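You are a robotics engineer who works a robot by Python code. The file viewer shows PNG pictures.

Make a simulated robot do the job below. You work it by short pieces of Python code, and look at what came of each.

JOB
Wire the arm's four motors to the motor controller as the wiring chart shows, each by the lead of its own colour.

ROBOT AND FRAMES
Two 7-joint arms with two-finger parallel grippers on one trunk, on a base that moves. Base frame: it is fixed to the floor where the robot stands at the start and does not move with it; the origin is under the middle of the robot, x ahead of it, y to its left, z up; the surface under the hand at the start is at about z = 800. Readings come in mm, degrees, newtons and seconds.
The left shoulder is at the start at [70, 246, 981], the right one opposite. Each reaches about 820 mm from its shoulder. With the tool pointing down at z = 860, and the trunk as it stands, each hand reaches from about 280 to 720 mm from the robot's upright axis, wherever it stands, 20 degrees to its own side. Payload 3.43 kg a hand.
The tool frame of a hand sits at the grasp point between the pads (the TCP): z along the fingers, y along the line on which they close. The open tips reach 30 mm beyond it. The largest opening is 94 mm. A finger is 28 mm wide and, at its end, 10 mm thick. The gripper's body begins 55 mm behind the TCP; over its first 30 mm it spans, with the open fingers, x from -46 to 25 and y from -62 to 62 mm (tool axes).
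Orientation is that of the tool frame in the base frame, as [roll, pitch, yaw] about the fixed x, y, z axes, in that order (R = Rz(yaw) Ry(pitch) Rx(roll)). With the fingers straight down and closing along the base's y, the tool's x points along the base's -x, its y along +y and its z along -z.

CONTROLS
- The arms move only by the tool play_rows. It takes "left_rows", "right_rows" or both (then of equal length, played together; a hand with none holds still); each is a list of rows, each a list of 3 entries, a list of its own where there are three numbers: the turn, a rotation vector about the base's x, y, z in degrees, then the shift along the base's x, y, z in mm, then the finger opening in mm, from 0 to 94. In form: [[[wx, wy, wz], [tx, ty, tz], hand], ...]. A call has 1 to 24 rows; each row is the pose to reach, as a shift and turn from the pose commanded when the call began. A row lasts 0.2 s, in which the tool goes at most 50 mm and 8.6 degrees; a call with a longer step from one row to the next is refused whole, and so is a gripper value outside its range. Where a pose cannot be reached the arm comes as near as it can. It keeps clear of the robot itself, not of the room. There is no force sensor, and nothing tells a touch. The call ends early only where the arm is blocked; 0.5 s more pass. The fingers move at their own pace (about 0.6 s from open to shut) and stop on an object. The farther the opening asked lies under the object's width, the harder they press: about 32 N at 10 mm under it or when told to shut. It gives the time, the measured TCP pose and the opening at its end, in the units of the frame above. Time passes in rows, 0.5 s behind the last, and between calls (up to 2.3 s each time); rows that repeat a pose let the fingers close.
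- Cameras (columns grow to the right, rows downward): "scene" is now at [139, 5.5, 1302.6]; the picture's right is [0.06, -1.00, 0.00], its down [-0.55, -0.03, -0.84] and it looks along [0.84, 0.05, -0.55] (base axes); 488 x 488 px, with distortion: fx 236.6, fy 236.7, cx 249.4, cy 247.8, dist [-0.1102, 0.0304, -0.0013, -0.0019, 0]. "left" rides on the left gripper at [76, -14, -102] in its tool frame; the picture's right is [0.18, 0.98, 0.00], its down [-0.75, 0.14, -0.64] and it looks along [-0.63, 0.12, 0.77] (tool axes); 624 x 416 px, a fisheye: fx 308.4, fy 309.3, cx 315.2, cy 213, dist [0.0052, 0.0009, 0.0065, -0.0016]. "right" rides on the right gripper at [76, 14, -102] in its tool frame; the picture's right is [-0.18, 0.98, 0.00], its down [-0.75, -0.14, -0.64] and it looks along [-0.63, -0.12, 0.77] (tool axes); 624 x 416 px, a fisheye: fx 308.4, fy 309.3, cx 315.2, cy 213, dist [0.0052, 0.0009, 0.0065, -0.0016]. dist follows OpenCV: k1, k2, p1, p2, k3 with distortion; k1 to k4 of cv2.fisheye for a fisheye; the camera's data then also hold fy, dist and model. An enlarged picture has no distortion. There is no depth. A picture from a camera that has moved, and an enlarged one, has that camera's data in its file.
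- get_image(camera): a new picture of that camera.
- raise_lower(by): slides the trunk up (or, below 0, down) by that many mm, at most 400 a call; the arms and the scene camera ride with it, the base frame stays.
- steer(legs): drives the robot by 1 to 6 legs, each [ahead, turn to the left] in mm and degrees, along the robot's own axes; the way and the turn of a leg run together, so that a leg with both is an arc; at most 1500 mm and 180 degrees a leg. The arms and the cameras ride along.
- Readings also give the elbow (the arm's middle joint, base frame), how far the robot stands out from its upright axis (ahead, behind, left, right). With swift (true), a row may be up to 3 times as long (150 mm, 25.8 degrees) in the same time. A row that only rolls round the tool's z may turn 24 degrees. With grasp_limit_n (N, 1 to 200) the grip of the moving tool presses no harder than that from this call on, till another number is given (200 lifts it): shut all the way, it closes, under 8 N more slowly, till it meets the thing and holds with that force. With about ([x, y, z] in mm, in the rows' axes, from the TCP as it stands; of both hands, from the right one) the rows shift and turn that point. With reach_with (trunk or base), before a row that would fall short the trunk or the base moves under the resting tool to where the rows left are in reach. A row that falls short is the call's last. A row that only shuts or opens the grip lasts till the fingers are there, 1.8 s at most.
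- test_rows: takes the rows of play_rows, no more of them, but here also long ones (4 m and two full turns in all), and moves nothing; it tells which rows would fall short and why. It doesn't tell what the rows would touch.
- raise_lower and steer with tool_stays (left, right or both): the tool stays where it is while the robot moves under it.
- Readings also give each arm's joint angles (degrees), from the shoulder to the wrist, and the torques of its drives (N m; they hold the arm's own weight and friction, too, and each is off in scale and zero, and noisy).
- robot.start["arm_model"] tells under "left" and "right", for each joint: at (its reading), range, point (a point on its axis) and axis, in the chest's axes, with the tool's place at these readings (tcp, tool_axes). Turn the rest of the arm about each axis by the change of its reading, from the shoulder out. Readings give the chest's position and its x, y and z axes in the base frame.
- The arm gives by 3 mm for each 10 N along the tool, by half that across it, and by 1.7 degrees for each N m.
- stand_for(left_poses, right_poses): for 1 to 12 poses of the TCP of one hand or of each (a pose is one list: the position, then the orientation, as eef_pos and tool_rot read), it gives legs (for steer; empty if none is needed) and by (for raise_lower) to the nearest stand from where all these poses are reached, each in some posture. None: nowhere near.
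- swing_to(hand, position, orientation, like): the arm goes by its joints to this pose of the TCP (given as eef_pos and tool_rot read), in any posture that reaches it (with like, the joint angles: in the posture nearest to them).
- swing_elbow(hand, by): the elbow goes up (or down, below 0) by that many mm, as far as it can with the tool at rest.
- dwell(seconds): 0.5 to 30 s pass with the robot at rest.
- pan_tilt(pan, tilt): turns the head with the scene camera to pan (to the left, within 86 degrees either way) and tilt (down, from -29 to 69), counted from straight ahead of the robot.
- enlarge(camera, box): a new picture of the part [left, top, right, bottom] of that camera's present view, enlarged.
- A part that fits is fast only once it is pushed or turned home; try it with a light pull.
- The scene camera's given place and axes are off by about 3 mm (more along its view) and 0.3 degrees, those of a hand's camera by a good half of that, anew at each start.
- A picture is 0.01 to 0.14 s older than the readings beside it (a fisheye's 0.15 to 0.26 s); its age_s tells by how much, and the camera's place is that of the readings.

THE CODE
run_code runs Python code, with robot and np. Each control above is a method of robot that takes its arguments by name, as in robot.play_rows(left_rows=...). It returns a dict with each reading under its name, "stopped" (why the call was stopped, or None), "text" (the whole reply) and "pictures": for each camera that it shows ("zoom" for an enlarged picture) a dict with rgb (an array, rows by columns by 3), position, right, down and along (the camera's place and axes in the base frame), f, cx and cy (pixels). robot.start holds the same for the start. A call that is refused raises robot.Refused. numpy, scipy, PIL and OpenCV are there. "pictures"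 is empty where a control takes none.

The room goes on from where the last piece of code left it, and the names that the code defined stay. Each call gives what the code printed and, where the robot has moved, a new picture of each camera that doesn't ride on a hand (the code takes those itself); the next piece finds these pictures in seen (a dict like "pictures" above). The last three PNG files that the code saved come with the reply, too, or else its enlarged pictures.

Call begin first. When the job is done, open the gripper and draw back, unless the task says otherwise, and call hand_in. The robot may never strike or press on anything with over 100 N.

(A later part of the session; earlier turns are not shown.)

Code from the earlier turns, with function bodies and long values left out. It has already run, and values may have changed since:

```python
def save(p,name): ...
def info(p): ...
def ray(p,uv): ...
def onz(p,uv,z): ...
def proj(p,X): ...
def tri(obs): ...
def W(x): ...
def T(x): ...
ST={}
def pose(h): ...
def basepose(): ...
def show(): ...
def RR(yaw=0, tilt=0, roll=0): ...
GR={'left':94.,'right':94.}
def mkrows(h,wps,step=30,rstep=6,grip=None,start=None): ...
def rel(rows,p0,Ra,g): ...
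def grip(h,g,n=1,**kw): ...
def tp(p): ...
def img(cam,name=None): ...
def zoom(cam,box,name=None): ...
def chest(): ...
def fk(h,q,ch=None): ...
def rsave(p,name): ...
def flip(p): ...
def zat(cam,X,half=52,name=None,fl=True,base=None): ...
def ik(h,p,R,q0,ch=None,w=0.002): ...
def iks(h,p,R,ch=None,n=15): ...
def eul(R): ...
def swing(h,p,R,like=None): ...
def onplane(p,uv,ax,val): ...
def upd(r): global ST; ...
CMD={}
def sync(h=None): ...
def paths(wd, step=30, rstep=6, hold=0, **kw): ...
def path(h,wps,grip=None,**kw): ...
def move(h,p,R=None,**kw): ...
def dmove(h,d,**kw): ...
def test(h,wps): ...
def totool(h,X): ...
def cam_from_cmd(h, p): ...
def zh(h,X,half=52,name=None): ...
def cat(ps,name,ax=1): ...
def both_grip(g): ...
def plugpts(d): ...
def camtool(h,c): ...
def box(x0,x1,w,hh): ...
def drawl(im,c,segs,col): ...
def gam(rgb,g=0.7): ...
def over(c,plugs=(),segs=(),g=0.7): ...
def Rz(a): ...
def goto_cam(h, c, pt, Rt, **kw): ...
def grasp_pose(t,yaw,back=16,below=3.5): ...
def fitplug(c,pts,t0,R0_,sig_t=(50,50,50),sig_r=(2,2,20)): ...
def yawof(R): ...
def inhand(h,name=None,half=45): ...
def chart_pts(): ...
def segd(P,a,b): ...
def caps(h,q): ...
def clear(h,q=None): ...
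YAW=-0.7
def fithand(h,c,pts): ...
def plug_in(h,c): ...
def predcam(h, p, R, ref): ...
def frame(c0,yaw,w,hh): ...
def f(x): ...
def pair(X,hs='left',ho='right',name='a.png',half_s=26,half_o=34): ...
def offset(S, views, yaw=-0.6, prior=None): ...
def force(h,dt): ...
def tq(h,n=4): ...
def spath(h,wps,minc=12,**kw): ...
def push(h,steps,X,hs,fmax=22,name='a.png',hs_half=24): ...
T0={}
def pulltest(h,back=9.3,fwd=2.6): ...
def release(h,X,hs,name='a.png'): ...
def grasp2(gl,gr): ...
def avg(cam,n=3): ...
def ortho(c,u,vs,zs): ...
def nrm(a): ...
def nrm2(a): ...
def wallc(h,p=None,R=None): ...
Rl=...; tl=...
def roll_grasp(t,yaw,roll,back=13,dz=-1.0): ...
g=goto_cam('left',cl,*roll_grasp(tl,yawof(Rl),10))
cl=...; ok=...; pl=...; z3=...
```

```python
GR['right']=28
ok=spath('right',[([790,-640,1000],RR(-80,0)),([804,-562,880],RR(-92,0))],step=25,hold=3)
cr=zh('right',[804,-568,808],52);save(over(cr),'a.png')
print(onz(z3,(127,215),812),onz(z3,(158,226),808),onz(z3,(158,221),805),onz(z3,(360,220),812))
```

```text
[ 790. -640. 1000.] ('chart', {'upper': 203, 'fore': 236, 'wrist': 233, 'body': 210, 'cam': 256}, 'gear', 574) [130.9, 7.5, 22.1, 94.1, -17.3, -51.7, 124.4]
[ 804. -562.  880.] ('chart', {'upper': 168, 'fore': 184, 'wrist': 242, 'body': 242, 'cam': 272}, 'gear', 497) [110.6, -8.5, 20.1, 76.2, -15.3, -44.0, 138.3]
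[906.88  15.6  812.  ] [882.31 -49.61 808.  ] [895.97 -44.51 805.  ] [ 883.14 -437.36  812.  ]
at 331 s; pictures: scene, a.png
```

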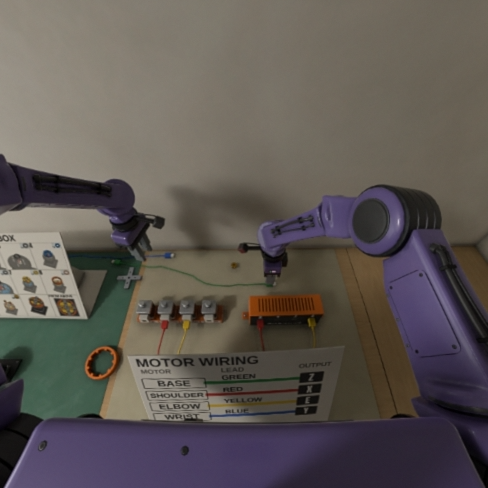

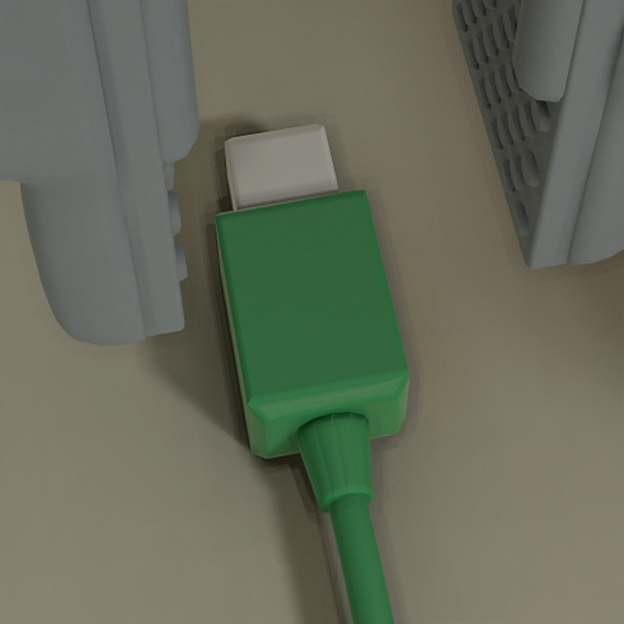

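```python
tr,Rr=fitplug(cr,{'FL':(216,214),'FR':(365,190),'RL':(247,401),'RR':(409,372),'tL':(225,139),'tR':(325,124),'bRL':(254,459),'bRR':(404,432)},np.array([804,-578,805.]),Rz(-92),sig_t=(30,30,2))
g=goto_cam('right',cr,*grasp_pose(tr,yawof(Rr)));print(g[0])
grip('right',25,n=2)
move('right',g[0]+[0,0,14],g[1],step=8,hold=3)
cr=zh('right',tr+[0,10,0],55);save(over(cr,[(tr,Rr)]),'a.png');print(camtool('right',cr)[0]-grasp_pose(tr,yawof(Rr))[0])
```

```text
fit [ 804.22 -577.35  805.14] [  0.33   3.03 -91.78] rms 0.34
[ 805.54 -562.61  833.24]
[ 1.89  0.61 12.36]
at 333 s; pictures: scene, a.png
```

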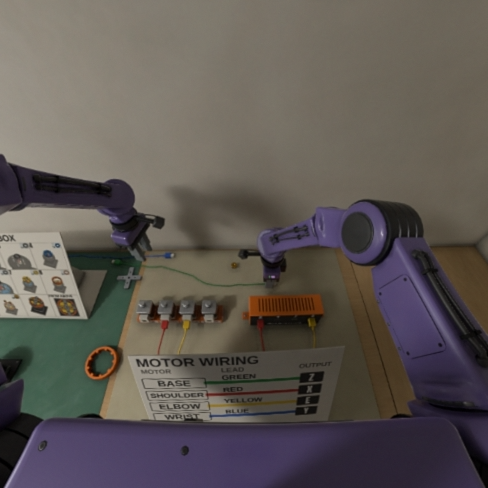

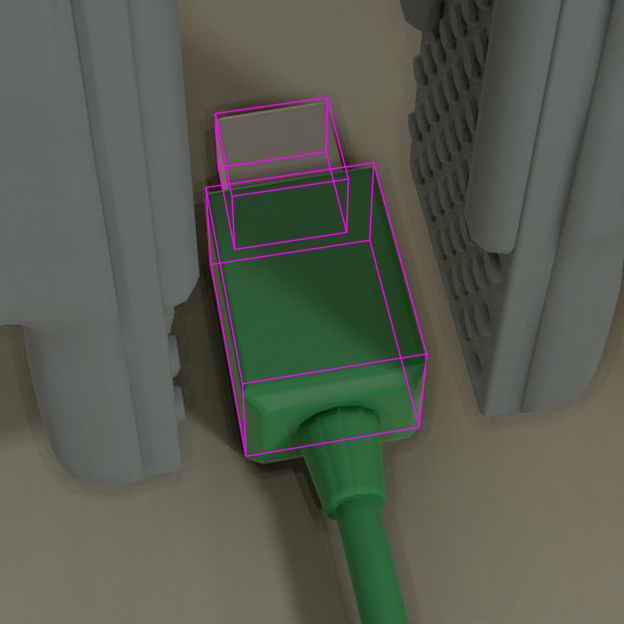

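```python
tr,Rr=fitplug(cr,{'FL':(207,192),'FR':(372,167),'RL':(245,390),'RR':(423,360),'tL':(217,117),'tR':(326,101),'bRL':(248,463),'bRR':(415,435)},tr,Rz(-92),sig_t=(30,30,3))
g=goto_cam('right',cr,*grasp_pose(tr,yawof(Rr)));print(g[0]);g[0][2]=max(g[0][2],831.8)
def grasp1(h,g):
    path(h,[(np.r_[g[0][:2],CMD[h][0][2]],g[1]),g],step=4,hold=2)
    a=inhand(h,half=60)
    print(grip(h,0,n=6,grasp_limit_n=32))
    dmove(h,[0,0,25],step=8,hold=2)
    c=inhand(h,half=50);cat([over(a),over(c)],'a.png');return c
cr=grasp1('right',g)
```

```text
fit [ 803.99 -578.35  802.93] [  0.28   1.41 -91.73] rms 0.68
[ 803.4  -564.23  832.67]
15.5
at 338 s; pictures: scene, a.png
```

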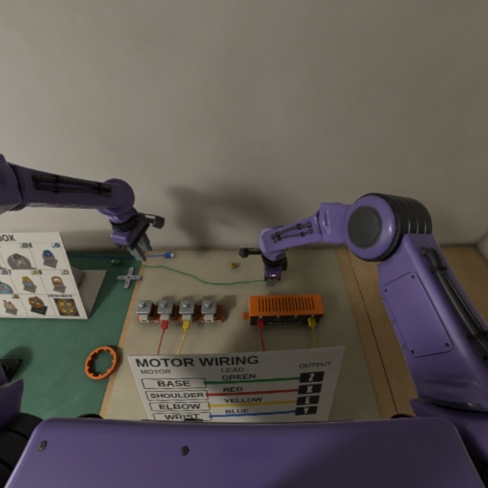

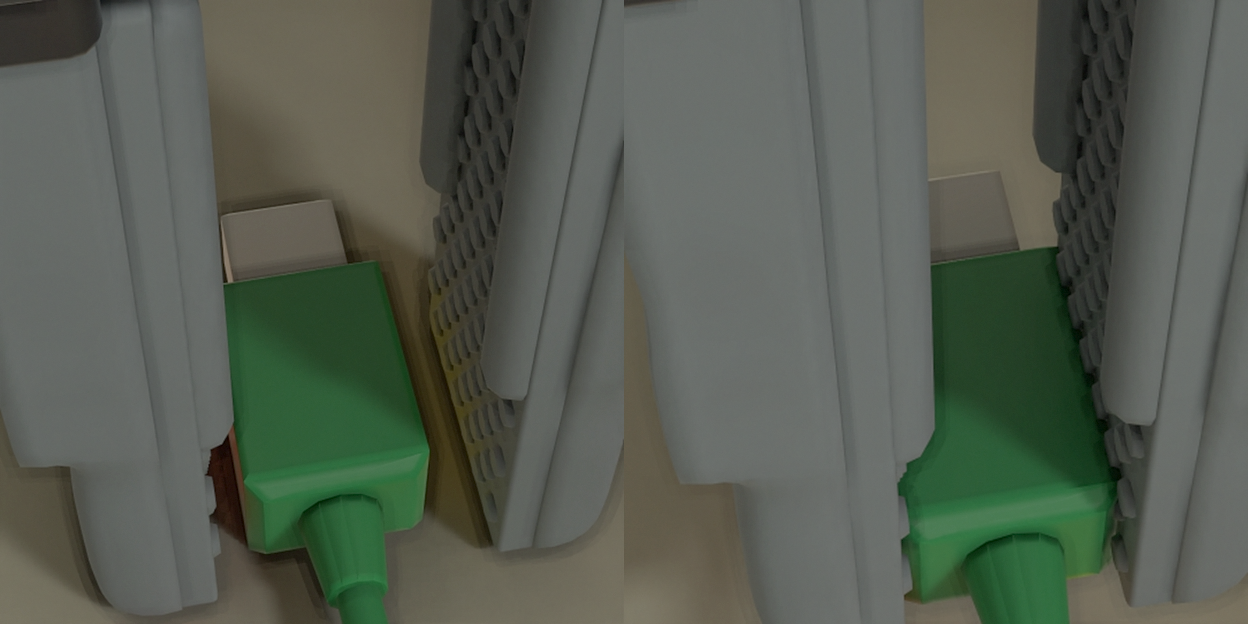

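```python
dmove('right',[0,0,-25],step=8,hold=2)
grip('right',25,n=3)
g=(CMD['right'][0]+Rz(-91.7)@np.array([-2.0,0,0])+[0,0,-0.3],CMD['right'][1])
cr=grasp1('right',g)
```

```text
15.8
at 344 s; pictures: scene, a.png
```

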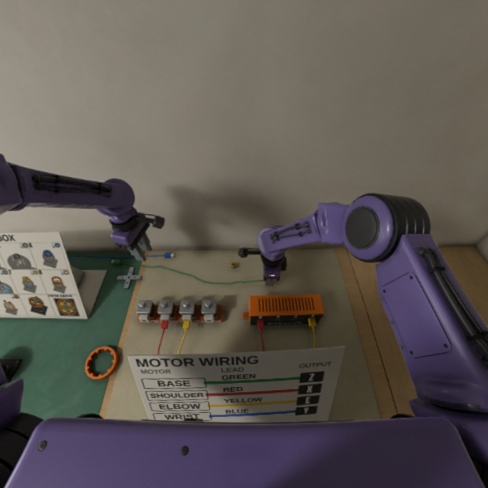

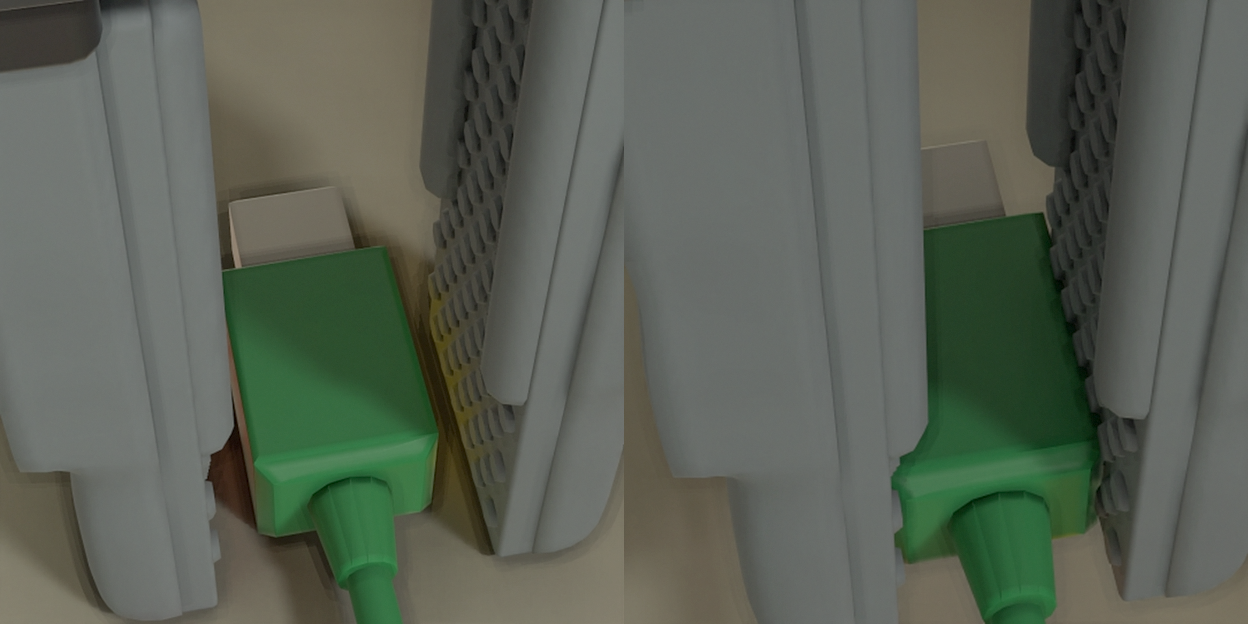

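```python
ok=spath('right',[([812,-553,925],RR(-90,0)),([885,-545,1010],RR(-90,0,3)),([897,-560,1040],RR(-90,0,5))],step=12,hold=1);print(wallc('right'))
za_=zoom('scene',[90,225,280,320])
ok=spath('right',[([897,-610,1040],RR(-90,0,5))],step=8,hold=1)
zb_=zoom('scene',[90,225,280,320])
cat([za_,zb_],'a.png');z3=zoom('scene',[100,240,180,300],'c.png')
```

```text
[ 812. -553.  925.] ('chart', {'upper': 181, 'fore': 207, 'wrist': 251, 'body': 236, 'cam': 276}, 'gear', 486) [115.2, -7.0, 23.5, 76.8, -14.1, -50.4, 139.1]
[ 885. -545. 1010.] ('chart', {'upper': 181, 'fore': 242, 'wrist': 323, 'body': 301, 'cam': 352}, 'gear', 486) [115.4, -7.7, 25.7, 58.7, -6.2, -67.6, 138.2]
[ 897. -560. 1040.] ('chart', {'upper': 187, 'fore': 255, 'wrist': 337, 'body': 314, 'cam': 366}, 'gear', 503) [118.2, -6.3, 25.5, 58.6, -5.6, -68.9, 137.0]
21.029494569432927
[ 897. -610. 1040.] ('chart', {'upper': 190, 'fore': 263, 'wrist': 337, 'body': 314, 'cam': 367}, 'gear', 554) [120.7, 0.2, 24.6, 64.1, -8.5, -66.5, 133.2]
at 352 s; pictures: scene, a.png, c.png
```

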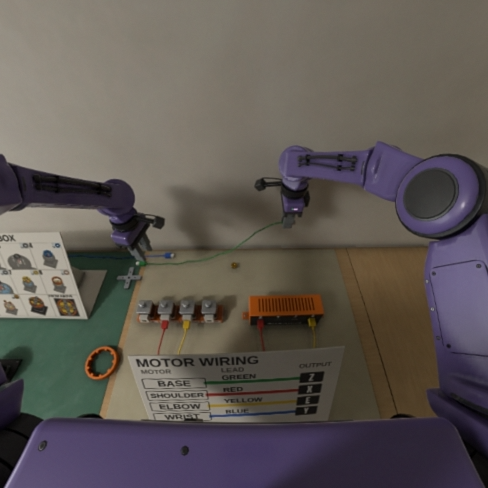

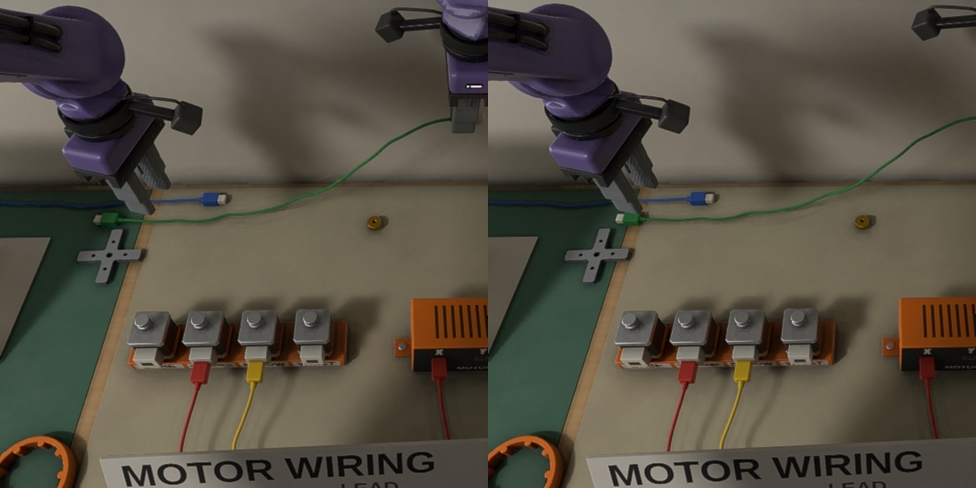

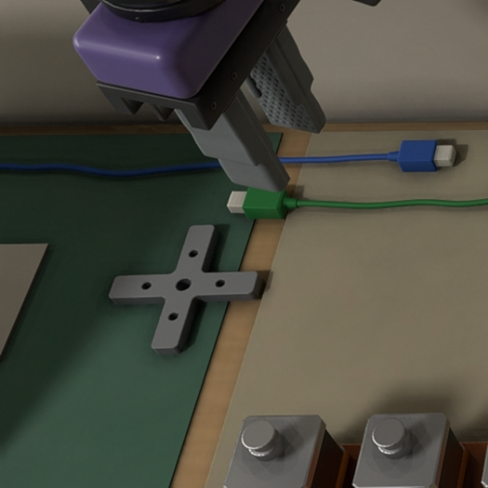

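```python
ok=spath('right',[([880,-630,1060],RR(-90,0,2)),([740,-635,1060],RR(-100,0)),([740,-730,1050],RR(-98,0)),([745,-715,1040],RR(-98,0))],step=10,hold=1)
z3=zoom('scene',[110,215,330,345],'c.png')
pl=cam_from_cmd('left',flip(img('left')));save(over(pl),'b.png')
```

```text
[ 880. -630. 1060.] ('chart', {'upper': 196, 'fore': 276, 'wrist': 333, 'body': 307, 'cam': 365}, 'gear', 574) [124.4, 3.3, 24.5, 67.8, -6.1, -70.8, 132.6]
[ 740. -635. 1060.] ('chart', {'upper': 206, 'fore': 242, 'wrist': 202, 'body': 174, 'cam': 244}, 'gear', 581) [146.6, 6.5, 20.8, 107.7, -10.4, -52.0, 144.1]
[ 740. -730. 1050.] ('chart', {'upper': 206, 'fore': 243, 'wrist': 205, 'body': 177, 'cam': 239}, 'gear', 673) [147.9, 17.2, 11.4, 109.9, -16.9, -51.0, 133.3]
[ 745. -715. 1040.] ('chart', {'upper': 206, 'fore': 237, 'wrist': 202, 'body': 175, 'cam': 238}, 'gear', 656) [145.1, 16.0, 13.4, 108.7, -17.9, -50.0, 135.4]
at 360 s; pictures: scene, c.png, b.png
```

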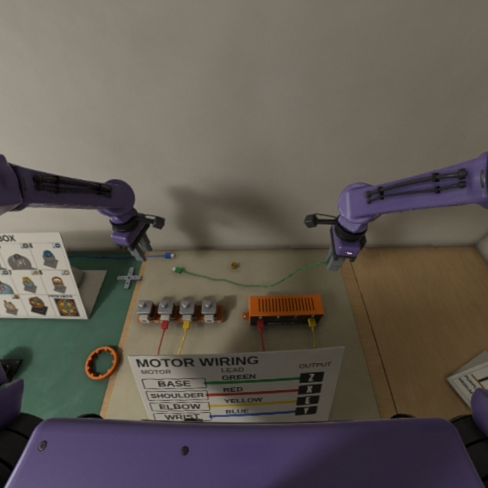

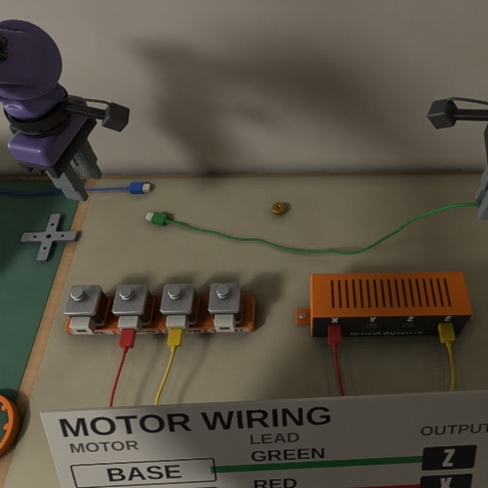

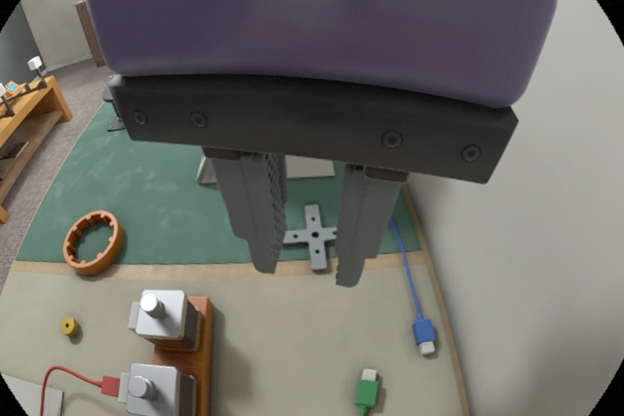

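```python
a=onz(pl,(370,372),812);b=onz(pl,(365,404),814);print(a,b,onz(z3,(159,218),812),onz(z3,(147,215),812))
yw=np.degrees(np.arctan2(a[1]-b[1],a[0]-b[0]));print(yw)
t=a-Rz(yw)[:,0]*11;t[2]=808
p,R=grasp_pose(t,yw);print(p,wallc('left',p,R))
ok=spath('left',[(p+[-5,0,110],R),(p+[0,0,45],R)],step=15,hold=3)
cl=zh('left',t-Rz(yw)[:,0]*8,52);save(over(cl),'a.png')
```

```text
[ 876.33 -220.76  812.  ] [ 867.48 -250.13  814.  ] [ 867.3  -232.64  812.  ] [ 873.97 -211.05  812.  ]
73.22675788213459
[ 868.54 -246.61  834.5 ] 33.827082656597895
[ 864. -247.  944.] ('chart', {'upper': 174, 'fore': 240, 'wrist': 308, 'body': 292, 'cam': 321}, 'gear', 240) [116.5, 13.7, 16.5, 75.4, -15.3, -54.2, 105.9]
[ 869. -247.  880.] ('chart', {'upper': 155, 'fore': 209, 'wrist': 315, 'body': 312, 'cam': 329}, 'gear', 226) [105.9, 11.7, 16.4, 67.1, -15.3, -50.2, 102.9]
at 364 s; pictures: scene, a.png
```

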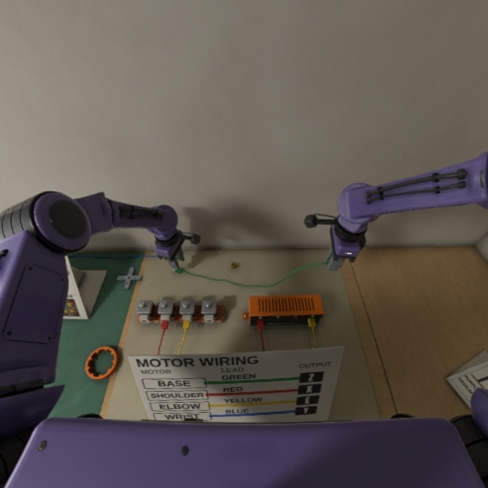

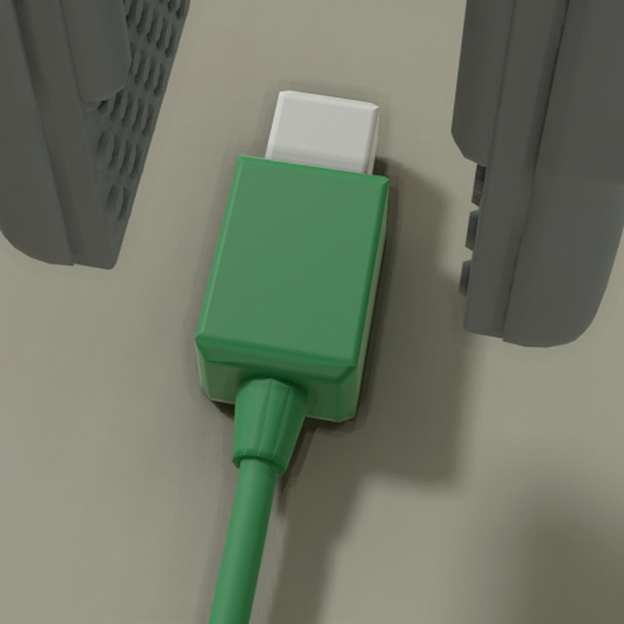

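```python
tl,Rl=fitplug(cl,{'FL':(239,155),'FR':(389,178),'RL':(195,338),'RR':(358,364),'tL':(280,89),'tR':(380,104),'bRL':(203,397),'bRR':(354,422)},t,Rz(yw),sig_t=(30,30,2))
g=goto_cam('left',cl,*grasp_pose(tl,yawof(Rl)));print(g[0])
grip('left',25,n=2)
move('left',g[0]+[0,0,14],g[1],step=8,hold=3)
cl=zh('left',tl-Rl[:,0]*10,55);save(over(cl,[(tl,Rl)]),'a.png');print(camtool('left',cl)[0]-grasp_pose(tl,yawof(Rl))[0])
```

```text
fit [ 872.64 -227.39  808.18] [-0.28  2.21 73.7 ] rms 0.26
[ 865.56 -242.46  835.18]
[ 0.2  -1.   14.22]
at 366 s; pictures: scene, a.png
```

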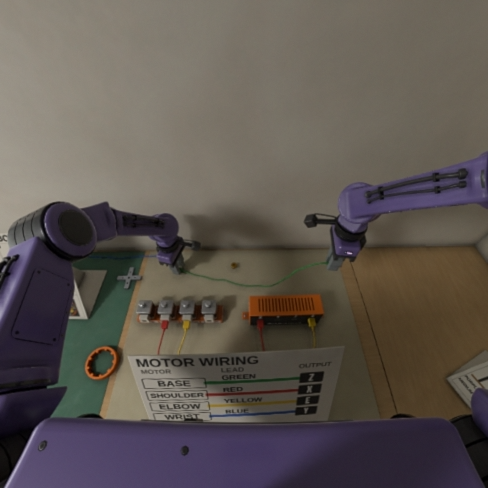

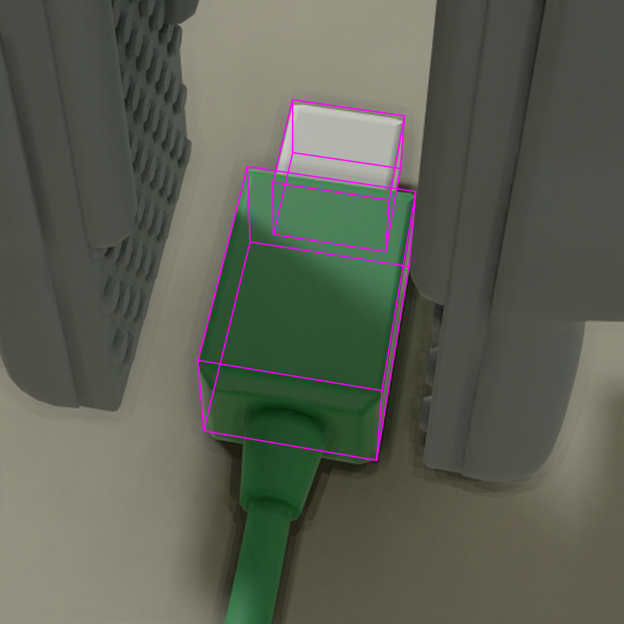

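```python
g=goto_cam('left',cl,*grasp_pose(tl,yawof(Rl),back=16.5));print(g[0])
cl=grasp1('left',g)
```

```text
[ 865.22 -241.94  834.95]
16.0
at 370 s; pictures: scene, a.png
```

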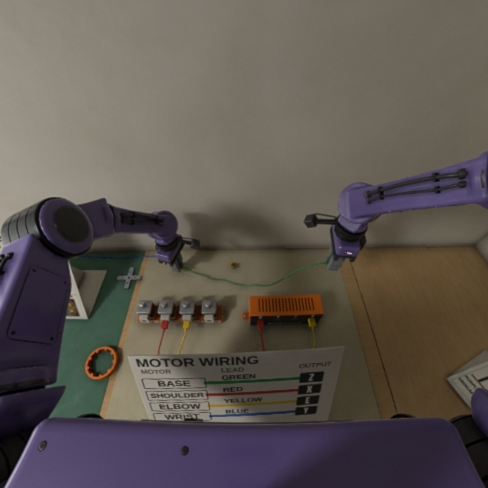

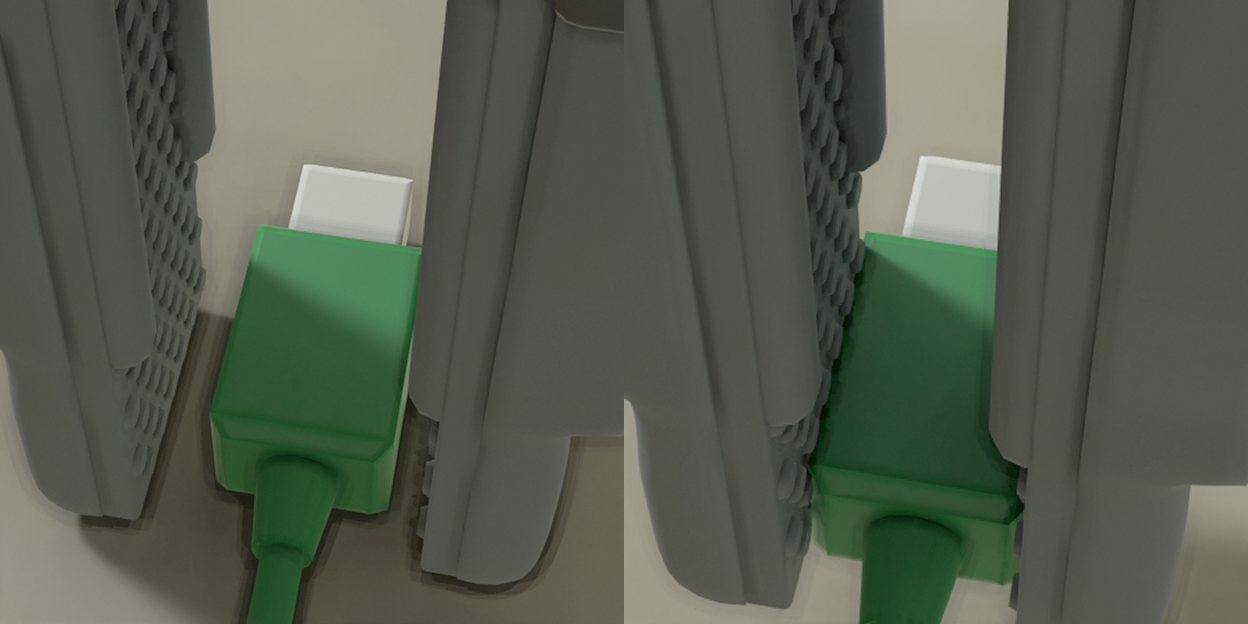

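```python
ok=paths({'left':[([840,-225,950],RR(80)),([780,-195,1070],RR(85))],'right':[([770,-715,1060],RR(-95)),([780,-710,1070],RR(-85))]},step=20,hold=1);print(clear('left'),clear('right'))
ok=ok and paths({'left':[([645,-175,1070],RR(70)),([645,-180,1070],RR(25)),([645,-173,1050],RR(YAW))],'right':[([645,-680,1070],RR(-70)),([645,-640,1070],RR(-25)),([645,-615,1050],RR(YAW))]},step=20,rstep=5,hold=2);show()
z3=zoom('scene',[115,190,365,440],'c.png')
print(clear('left'),clear('right'))
pl=flip(img('left'));pr=flip(img('right'));cat([pl,pr],'a.png')
```

```text
('chart', {'upper': 186, 'fore': 281, 'wrist': 256, 'body': 229, 'cam': 280}, 'gear', 209) ('chart', {'upper': 205, 'fore': 274, 'wrist': 246, 'body': 219, 'cam': 274}, 'gear', 652)
left [ 647.47 -171.87 1048.7 ] x [-1.    0.01  0.  ] z [-0. -0. -1.] grip 16.0 q [167.1, 21.5, -8.0, 132.9, -23.1, -41.0, 26.8] elbow [ 437.1  -126.32 1498.7 ]
right [ 647.76 -614.11 1050.3 ] x [-1.    0.01  0.  ] z [ 0.  0. -1.] grip 15.9 q [143.3, 26.5, 36.9, 127.2, -41.8, -58.3, 80.2] elbow [ 508.37 -843.52 1444.3 ]
base [ 270.1 -474.5   -1.6] chest z 1243.4 t 378.5
('chart', {'upper': 187, 'fore': 190, 'wrist': 139, 'body': 131, 'cam': 106}, 'gear', 217) ('chart', {'upper': 206, 'fore': 174, 'wrist': 118, 'body': 121, 'cam': 88}, 'gear', 609)
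at 378 s; pictures: scene, c.png, a.png
```

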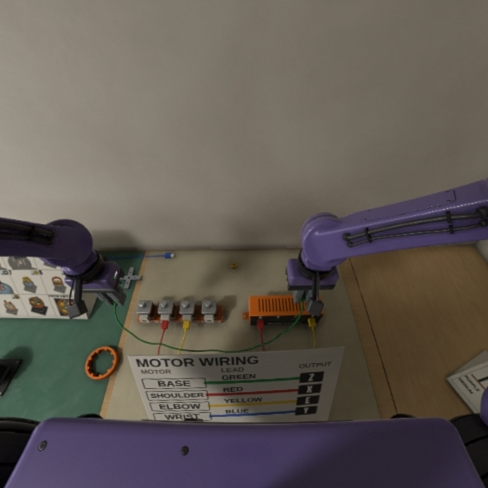

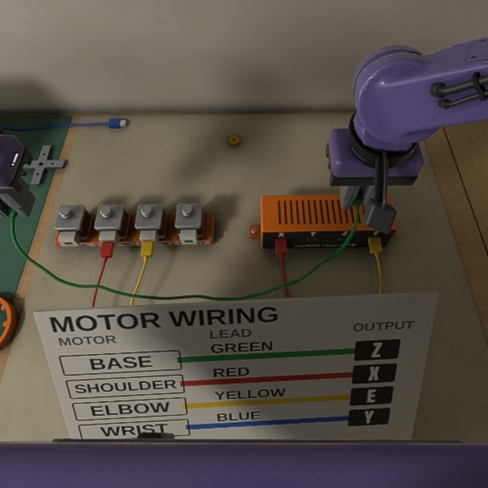

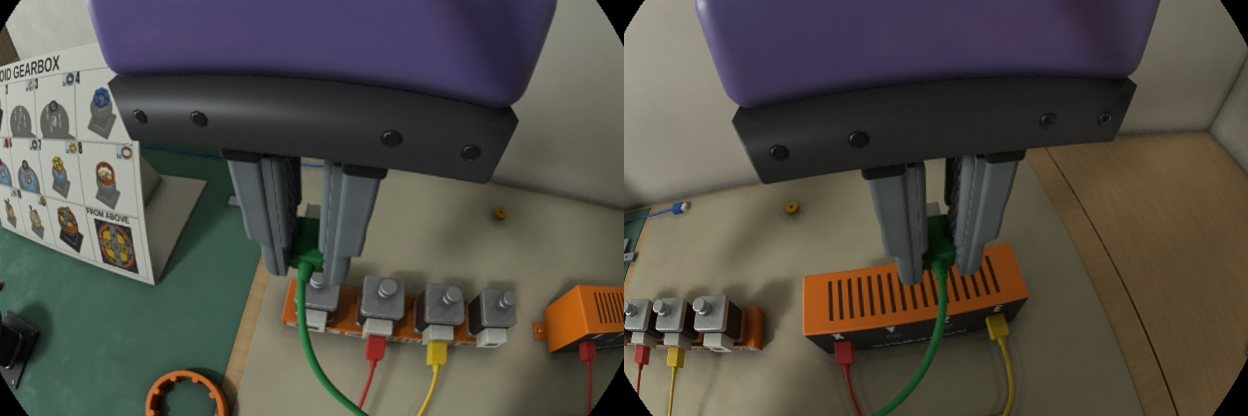

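```python
ok=paths({'right':[([640,-628.4,985],RR(YAW)),([636,-628.4,935],RR(YAW)),([624,-628.4,900],RR(YAW)),([624,-628.4,872],RR(YAW))],'left':[([660,-230,1020],RR(-10)),([665,-280,990],RR(-25,5)),([665,-320,970],RR(-40,8)),([665,-340,960],RR(-50,12))]},step=12,rstep=5,hold=1)
print(clear('left'),clear('right'))
ok=ok and spath('left',[([658,-365,948],RR(-58,25)),([648,-385,935],RR(-63,37))],step=12,rstep=5,hold=3)
S4,E4=pair([652,-626,849],'left','right',half_s=28,half_o=45)
pl=flip(img('left'));pr=flip(img('right'));cat([pl,pr],'b.png')
```

```text
('chart', {'upper': 186, 'fore': 106, 'wrist': 94, 'body': 89, 'cam': 59}, 'gear', 325) ('chart', {'upper': 193, 'fore': 59, 'wrist': 62, 'body': 120, 'cam': 43}, 'gear', 608)
[ 658. -365.  948.] ('chart', {'upper': 187, 'fore': 74, 'wrist': 72, 'body': 78, 'cam': 68}, 'gear', 335) [140.2, -2.8, 10.4, 133.2, -58.4, 19.5, 2.1]
[ 648. -385.  935.] ('chart', {'upper': 186, 'fore': 44, 'wrist': 46, 'body': 75, 'cam': 76}, 'gear', 330) [133.7, -3.7, 7.8, 134.0, -60.5, 40.1, -14.3]
at 385 s; pictures: scene, a.png, b.png
```

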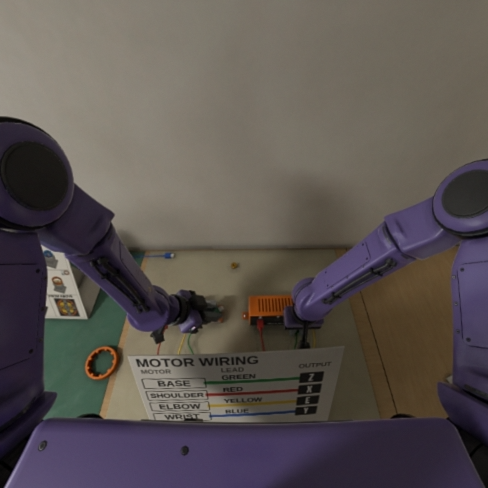

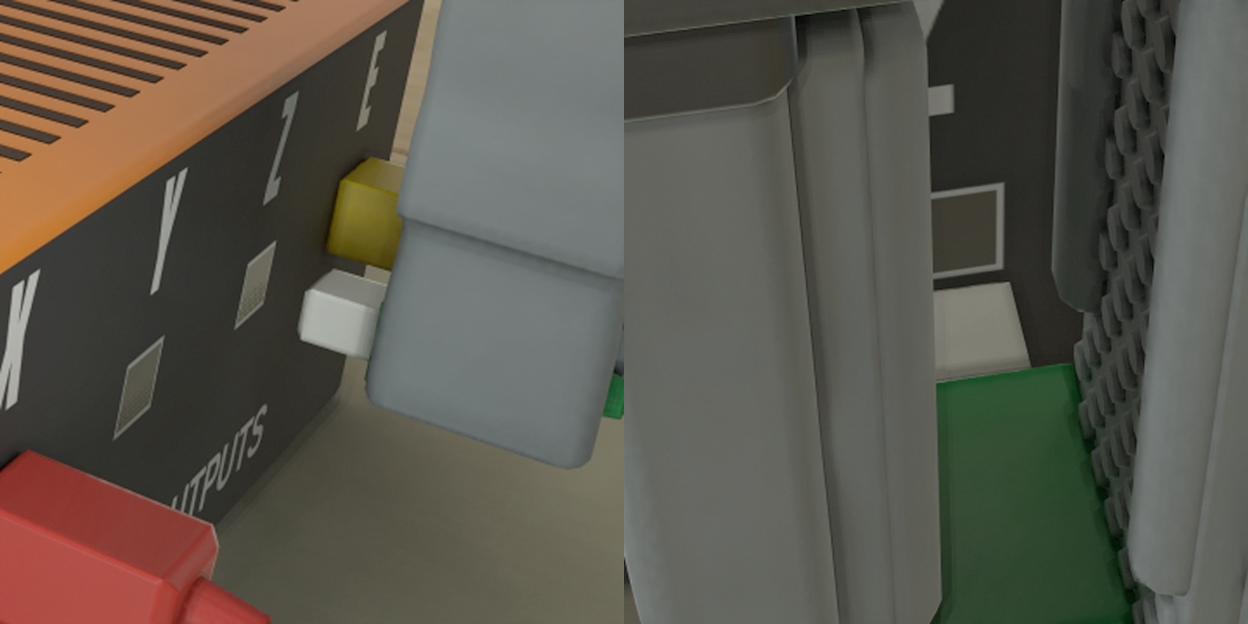

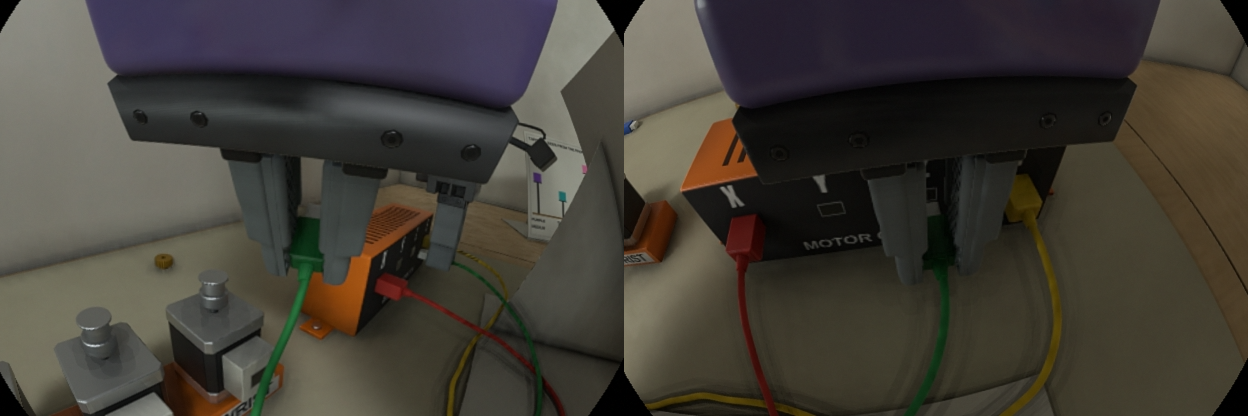

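```python
SZ=np.array([660.3,-628.4,846.5])
d=offset(SZ,[(S4,{'TL':(248,263),'TR':(277,240),'BL':(234,330),'BR':(264,304)},{'TL':(307,289),'TR':(336,268),'BL':(297,340)}),(E4,{'TR':(381,182),'BR':(380,270)},{'TR':(384,281)})])
if abs(d[1])<4 and abs(d[2])<5:
    dmove('right',np.array([-2.0,0,0])-d,step=3,hold=3)
S4,E4=pair([656,-626,849],'left','right',half_s=24,half_o=36)
```

```text
offset [-9.01  0.41 -0.11] dp [-0.55 -2.9   1.03 -0.29 -0.51  0.3 ] rms 1.09
at 387 s; pictures: scene, a.png
```

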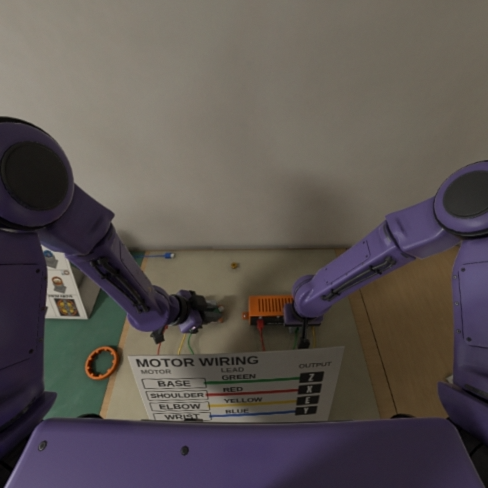

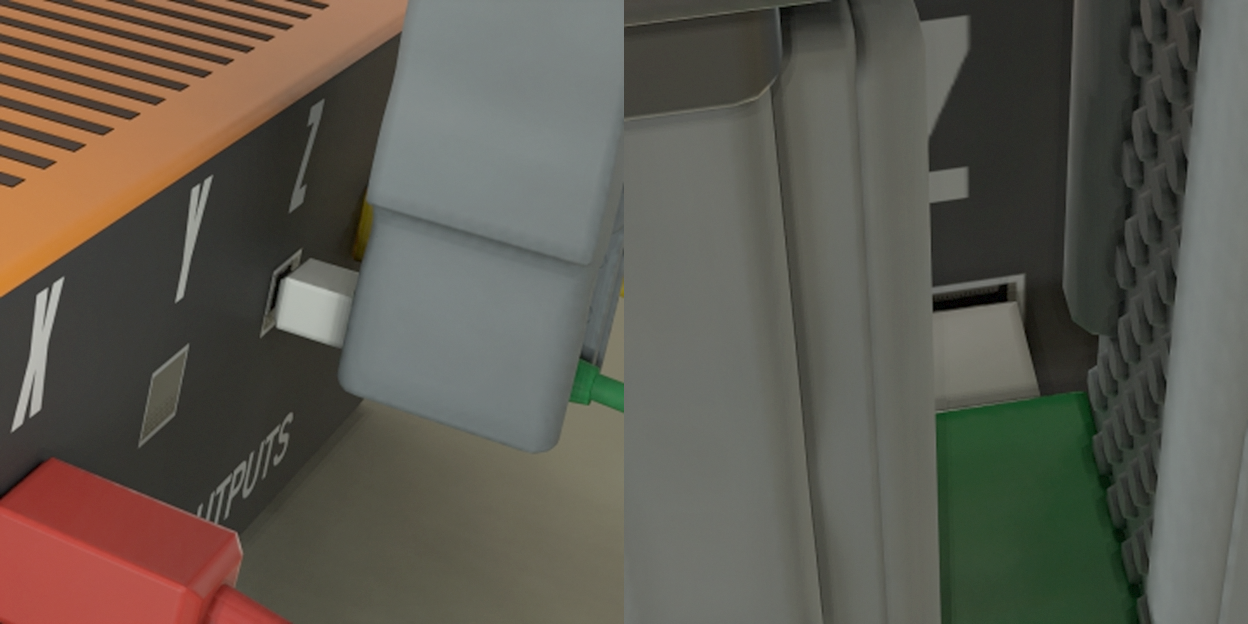

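```python
d=offset(SZ,[(S4,{'TL':(274,270),'TR':(302,248),'BL':(261,337)},{'TL':(284,280),'TR':(311,258),'BL':(274,330)}),(E4,{'TR':(402,273)},{'TR':(392,301)})])
dmove('right',np.array([0,-d[1],-d[2]]),step=2,hold=2);T0['right']=tq('right')
push('right',[3,3],[656,-626,849],'left',fmax=12)
```

```text
offset [-1.47 -0.2   0.01] dp [ 0.04 -3.58  0.92 -1.12 -0.38 -1.28] rms 0.8
step 3 F [ 1.33 -0.04  0.4 ] read [ 635.55 -627.61  872.  ] cmd [ 634.01 -628.65  872.09] grip 15.8
step 3 F [ 4.57 -0.4   0.43] read [ 636.03 -626.93  872.3 ] cmd [ 637.01 -628.68  872.09] grip 15.8
at 392 s; pictures: scene, a.png
```

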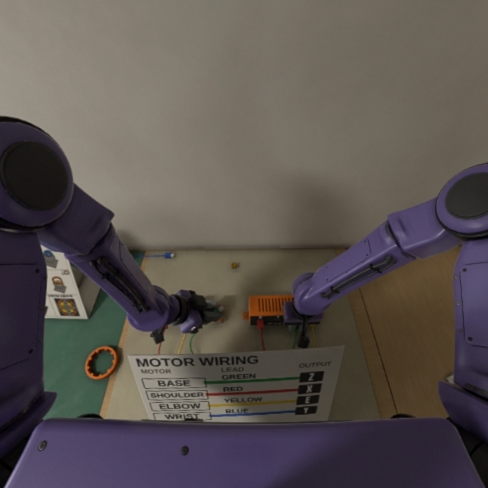

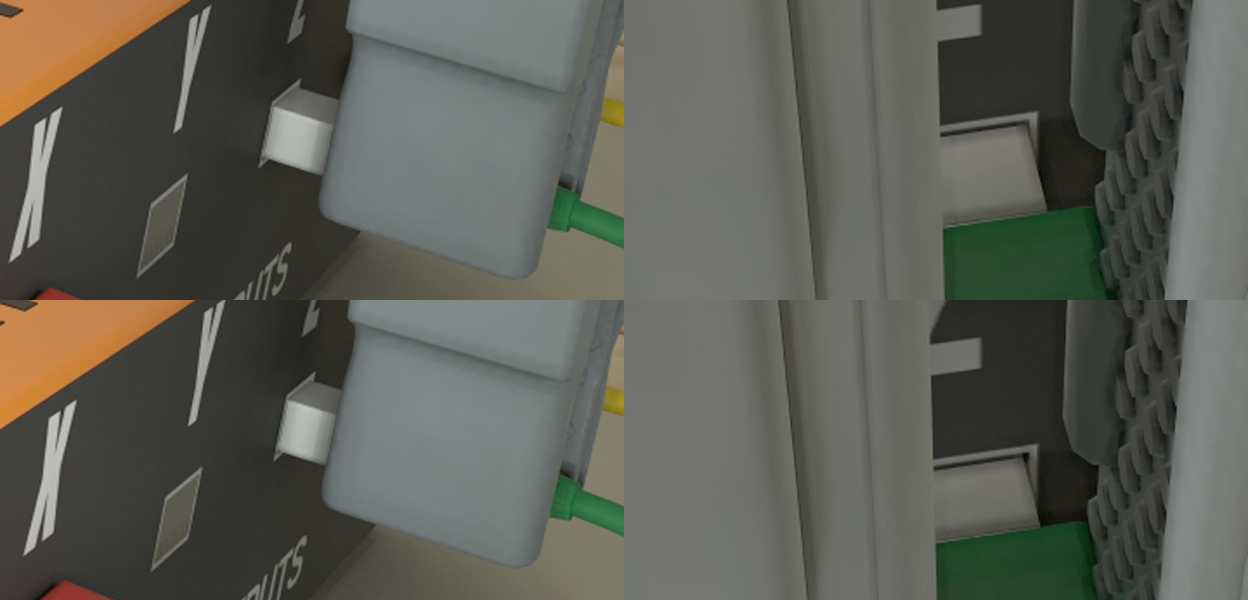

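```python
push('right',[4,3.5,3,2.7],[656,-626,849],'left')
```

```text
step 4 F [ 8.79 -0.48  0.22] read [ 639.92 -628.23  872.4 ] cmd [ 641.01 -628.72  872.09] grip 15.8
step 3.5 F [12.1  -0.37  0.49] read [ 640.29 -627.3   871.6 ] cmd [ 644.51 -628.76  872.09] grip 15.8
step 3 F [10.23 -0.66  1.77] read [ 644.29 -626.92  872.4 ] cmd [ 647.51 -628.79  872.09] grip 15.8
step 2.7 F [15.83 -0.91  1.  ] read [ 645.69 -627.46  872.8 ] cmd [ 650.21 -628.82  872.09] grip 15.8
at 400 s; pictures: scene, a.png
```

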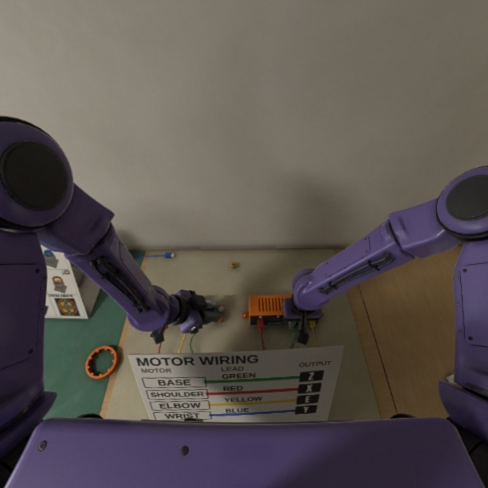

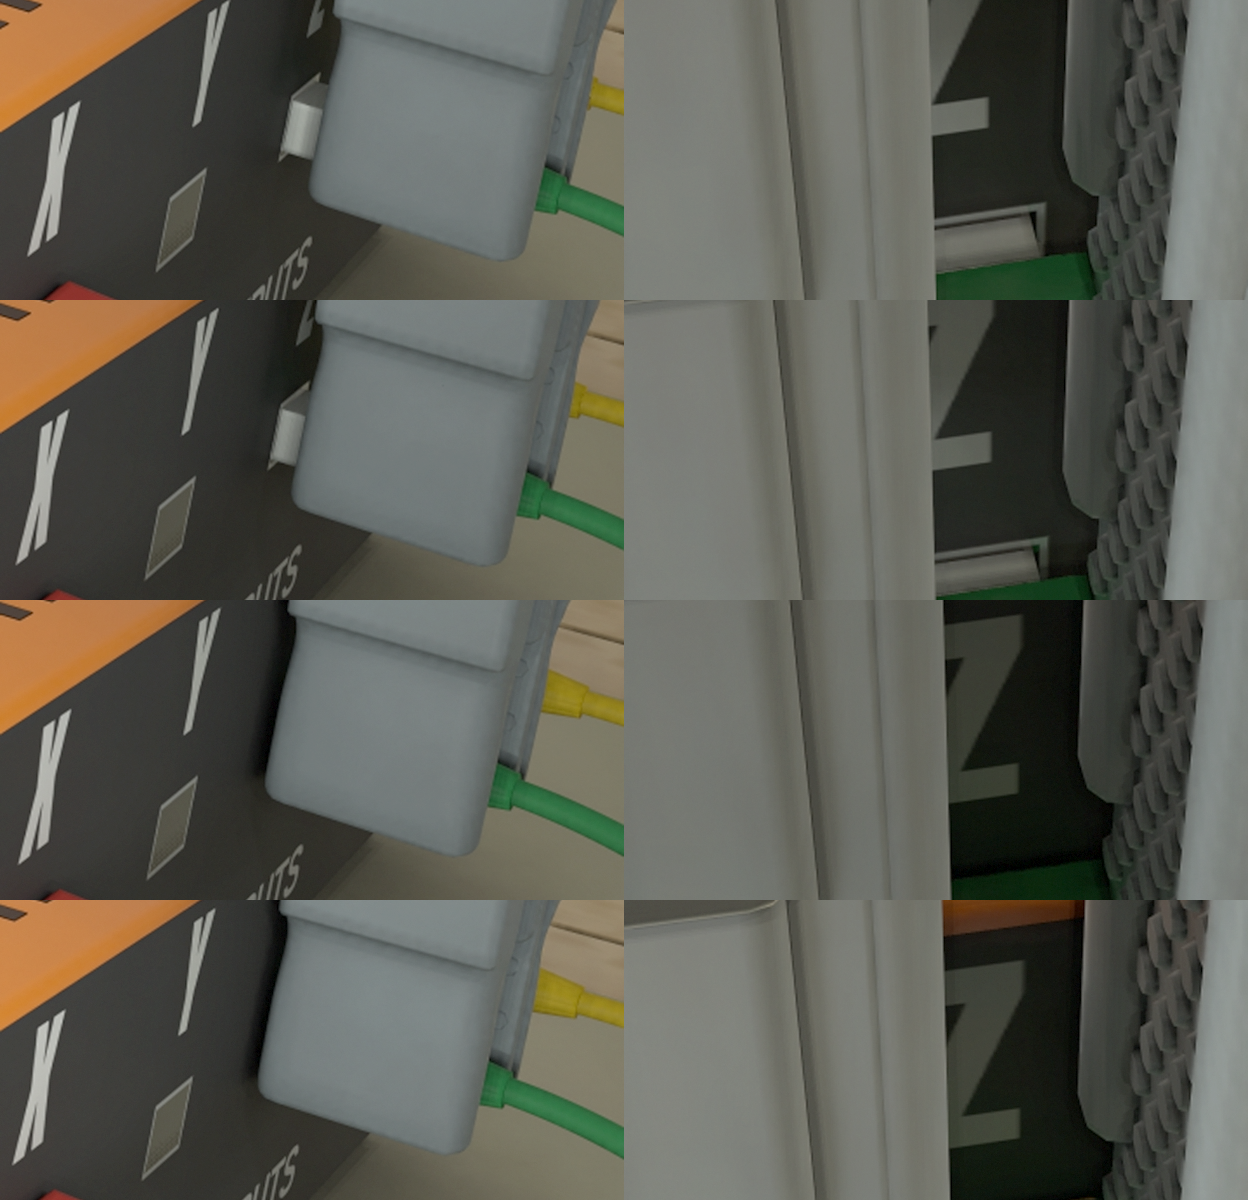

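```python
if pulltest('right',10.0,3.0):
    release('right',[650,-628,847],'left',name='b.png')
    ok=spath('left',[([658,-365,948],RR(-55,22)),([655,-310,955],RR(-25,5)),([645,-235,950],RR(YAW))],step=12,rstep=5,hold=1)
    ok=ok and spath('right',[([662,-610,955],RR(20,0)),([668,-560,955],RR(50,10)),([660,-490,945],RR(60,25)),([650,-440,935],RR(63,37))],step=12,rstep=5,hold=2)
    pl=flip(img('left'));pr=flip(img('right'));cat([over(pl),over(pr)],'a.png')
```

```text
pull F [-5.2  -0.06  3.32] moved [-0.45 -0.04 -0.3 ]
neutral F [ 0.82 -0.42  3.48] cmd [ 643.21 -628.74  872.09]
('chart', {'upper': 201, 'fore': 87, 'wrist': 79, 'body': 110, 'cam': 32}, 'gear', 610)
[ 658. -365.  948.] ('chart', {'upper': 185, 'fore': 77, 'wrist': 73, 'body': 79, 'cam': 62}, 'gear', 341) [141.3, -3.8, 11.9, 133.0, -55.2, 15.1, 6.1]
[ 655. -310.  955.] ('chart', {'upper': 185, 'fore': 107, 'wrist': 91, 'body': 99, 'cam': 38}, 'gear', 301) [143.3, 1.5, 12.3, 130.2, -35.5, -13.4, 26.3]
[ 645. -235.  950.] ('chart', {'upper': 185, 'fore': 111, 'wrist': 92, 'body': 114, 'cam': 36}, 'gear', 238) [143.6, 8.9, 1.5, 130.4, -27.0, -17.7, 31.7]
[ 662. -610.  955.] ('chart', {'upper': 202, 'fore': 122, 'wrist': 101, 'body': 110, 'cam': 45}, 'gear', 595) [126.4, 21.3, 35.0, 120.4, -59.1, -49.0, 65.3]
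[ 668. -560.  955.] ('chart', {'upper': 200, 'fore': 108, 'wrist': 95, 'body': 91, 'cam': 58}, 'gear', 572) [122.2, 21.5, 40.9, 121.4, -74.5, -43.6, 47.6]
[ 660. -490.  945.] ('chart', {'upper': 192, 'fore': 73, 'wrist': 71, 'body': 78, 'cam': 67}, 'gear', 532) [114.9, 19.0, 44.8, 122.2, -104.9, -32.7, 60.4]
[ 650. -440.  935.] ('chart', {'upper': 168, 'fore': 41, 'wrist': 43, 'body': 73, 'cam': 72}, 'gear', 500) [99.6, 22.2, 53.3, 121.3, -131.2, -37.1, 74.5]
at 419 s; pictures: scene, b.png, a.png
```

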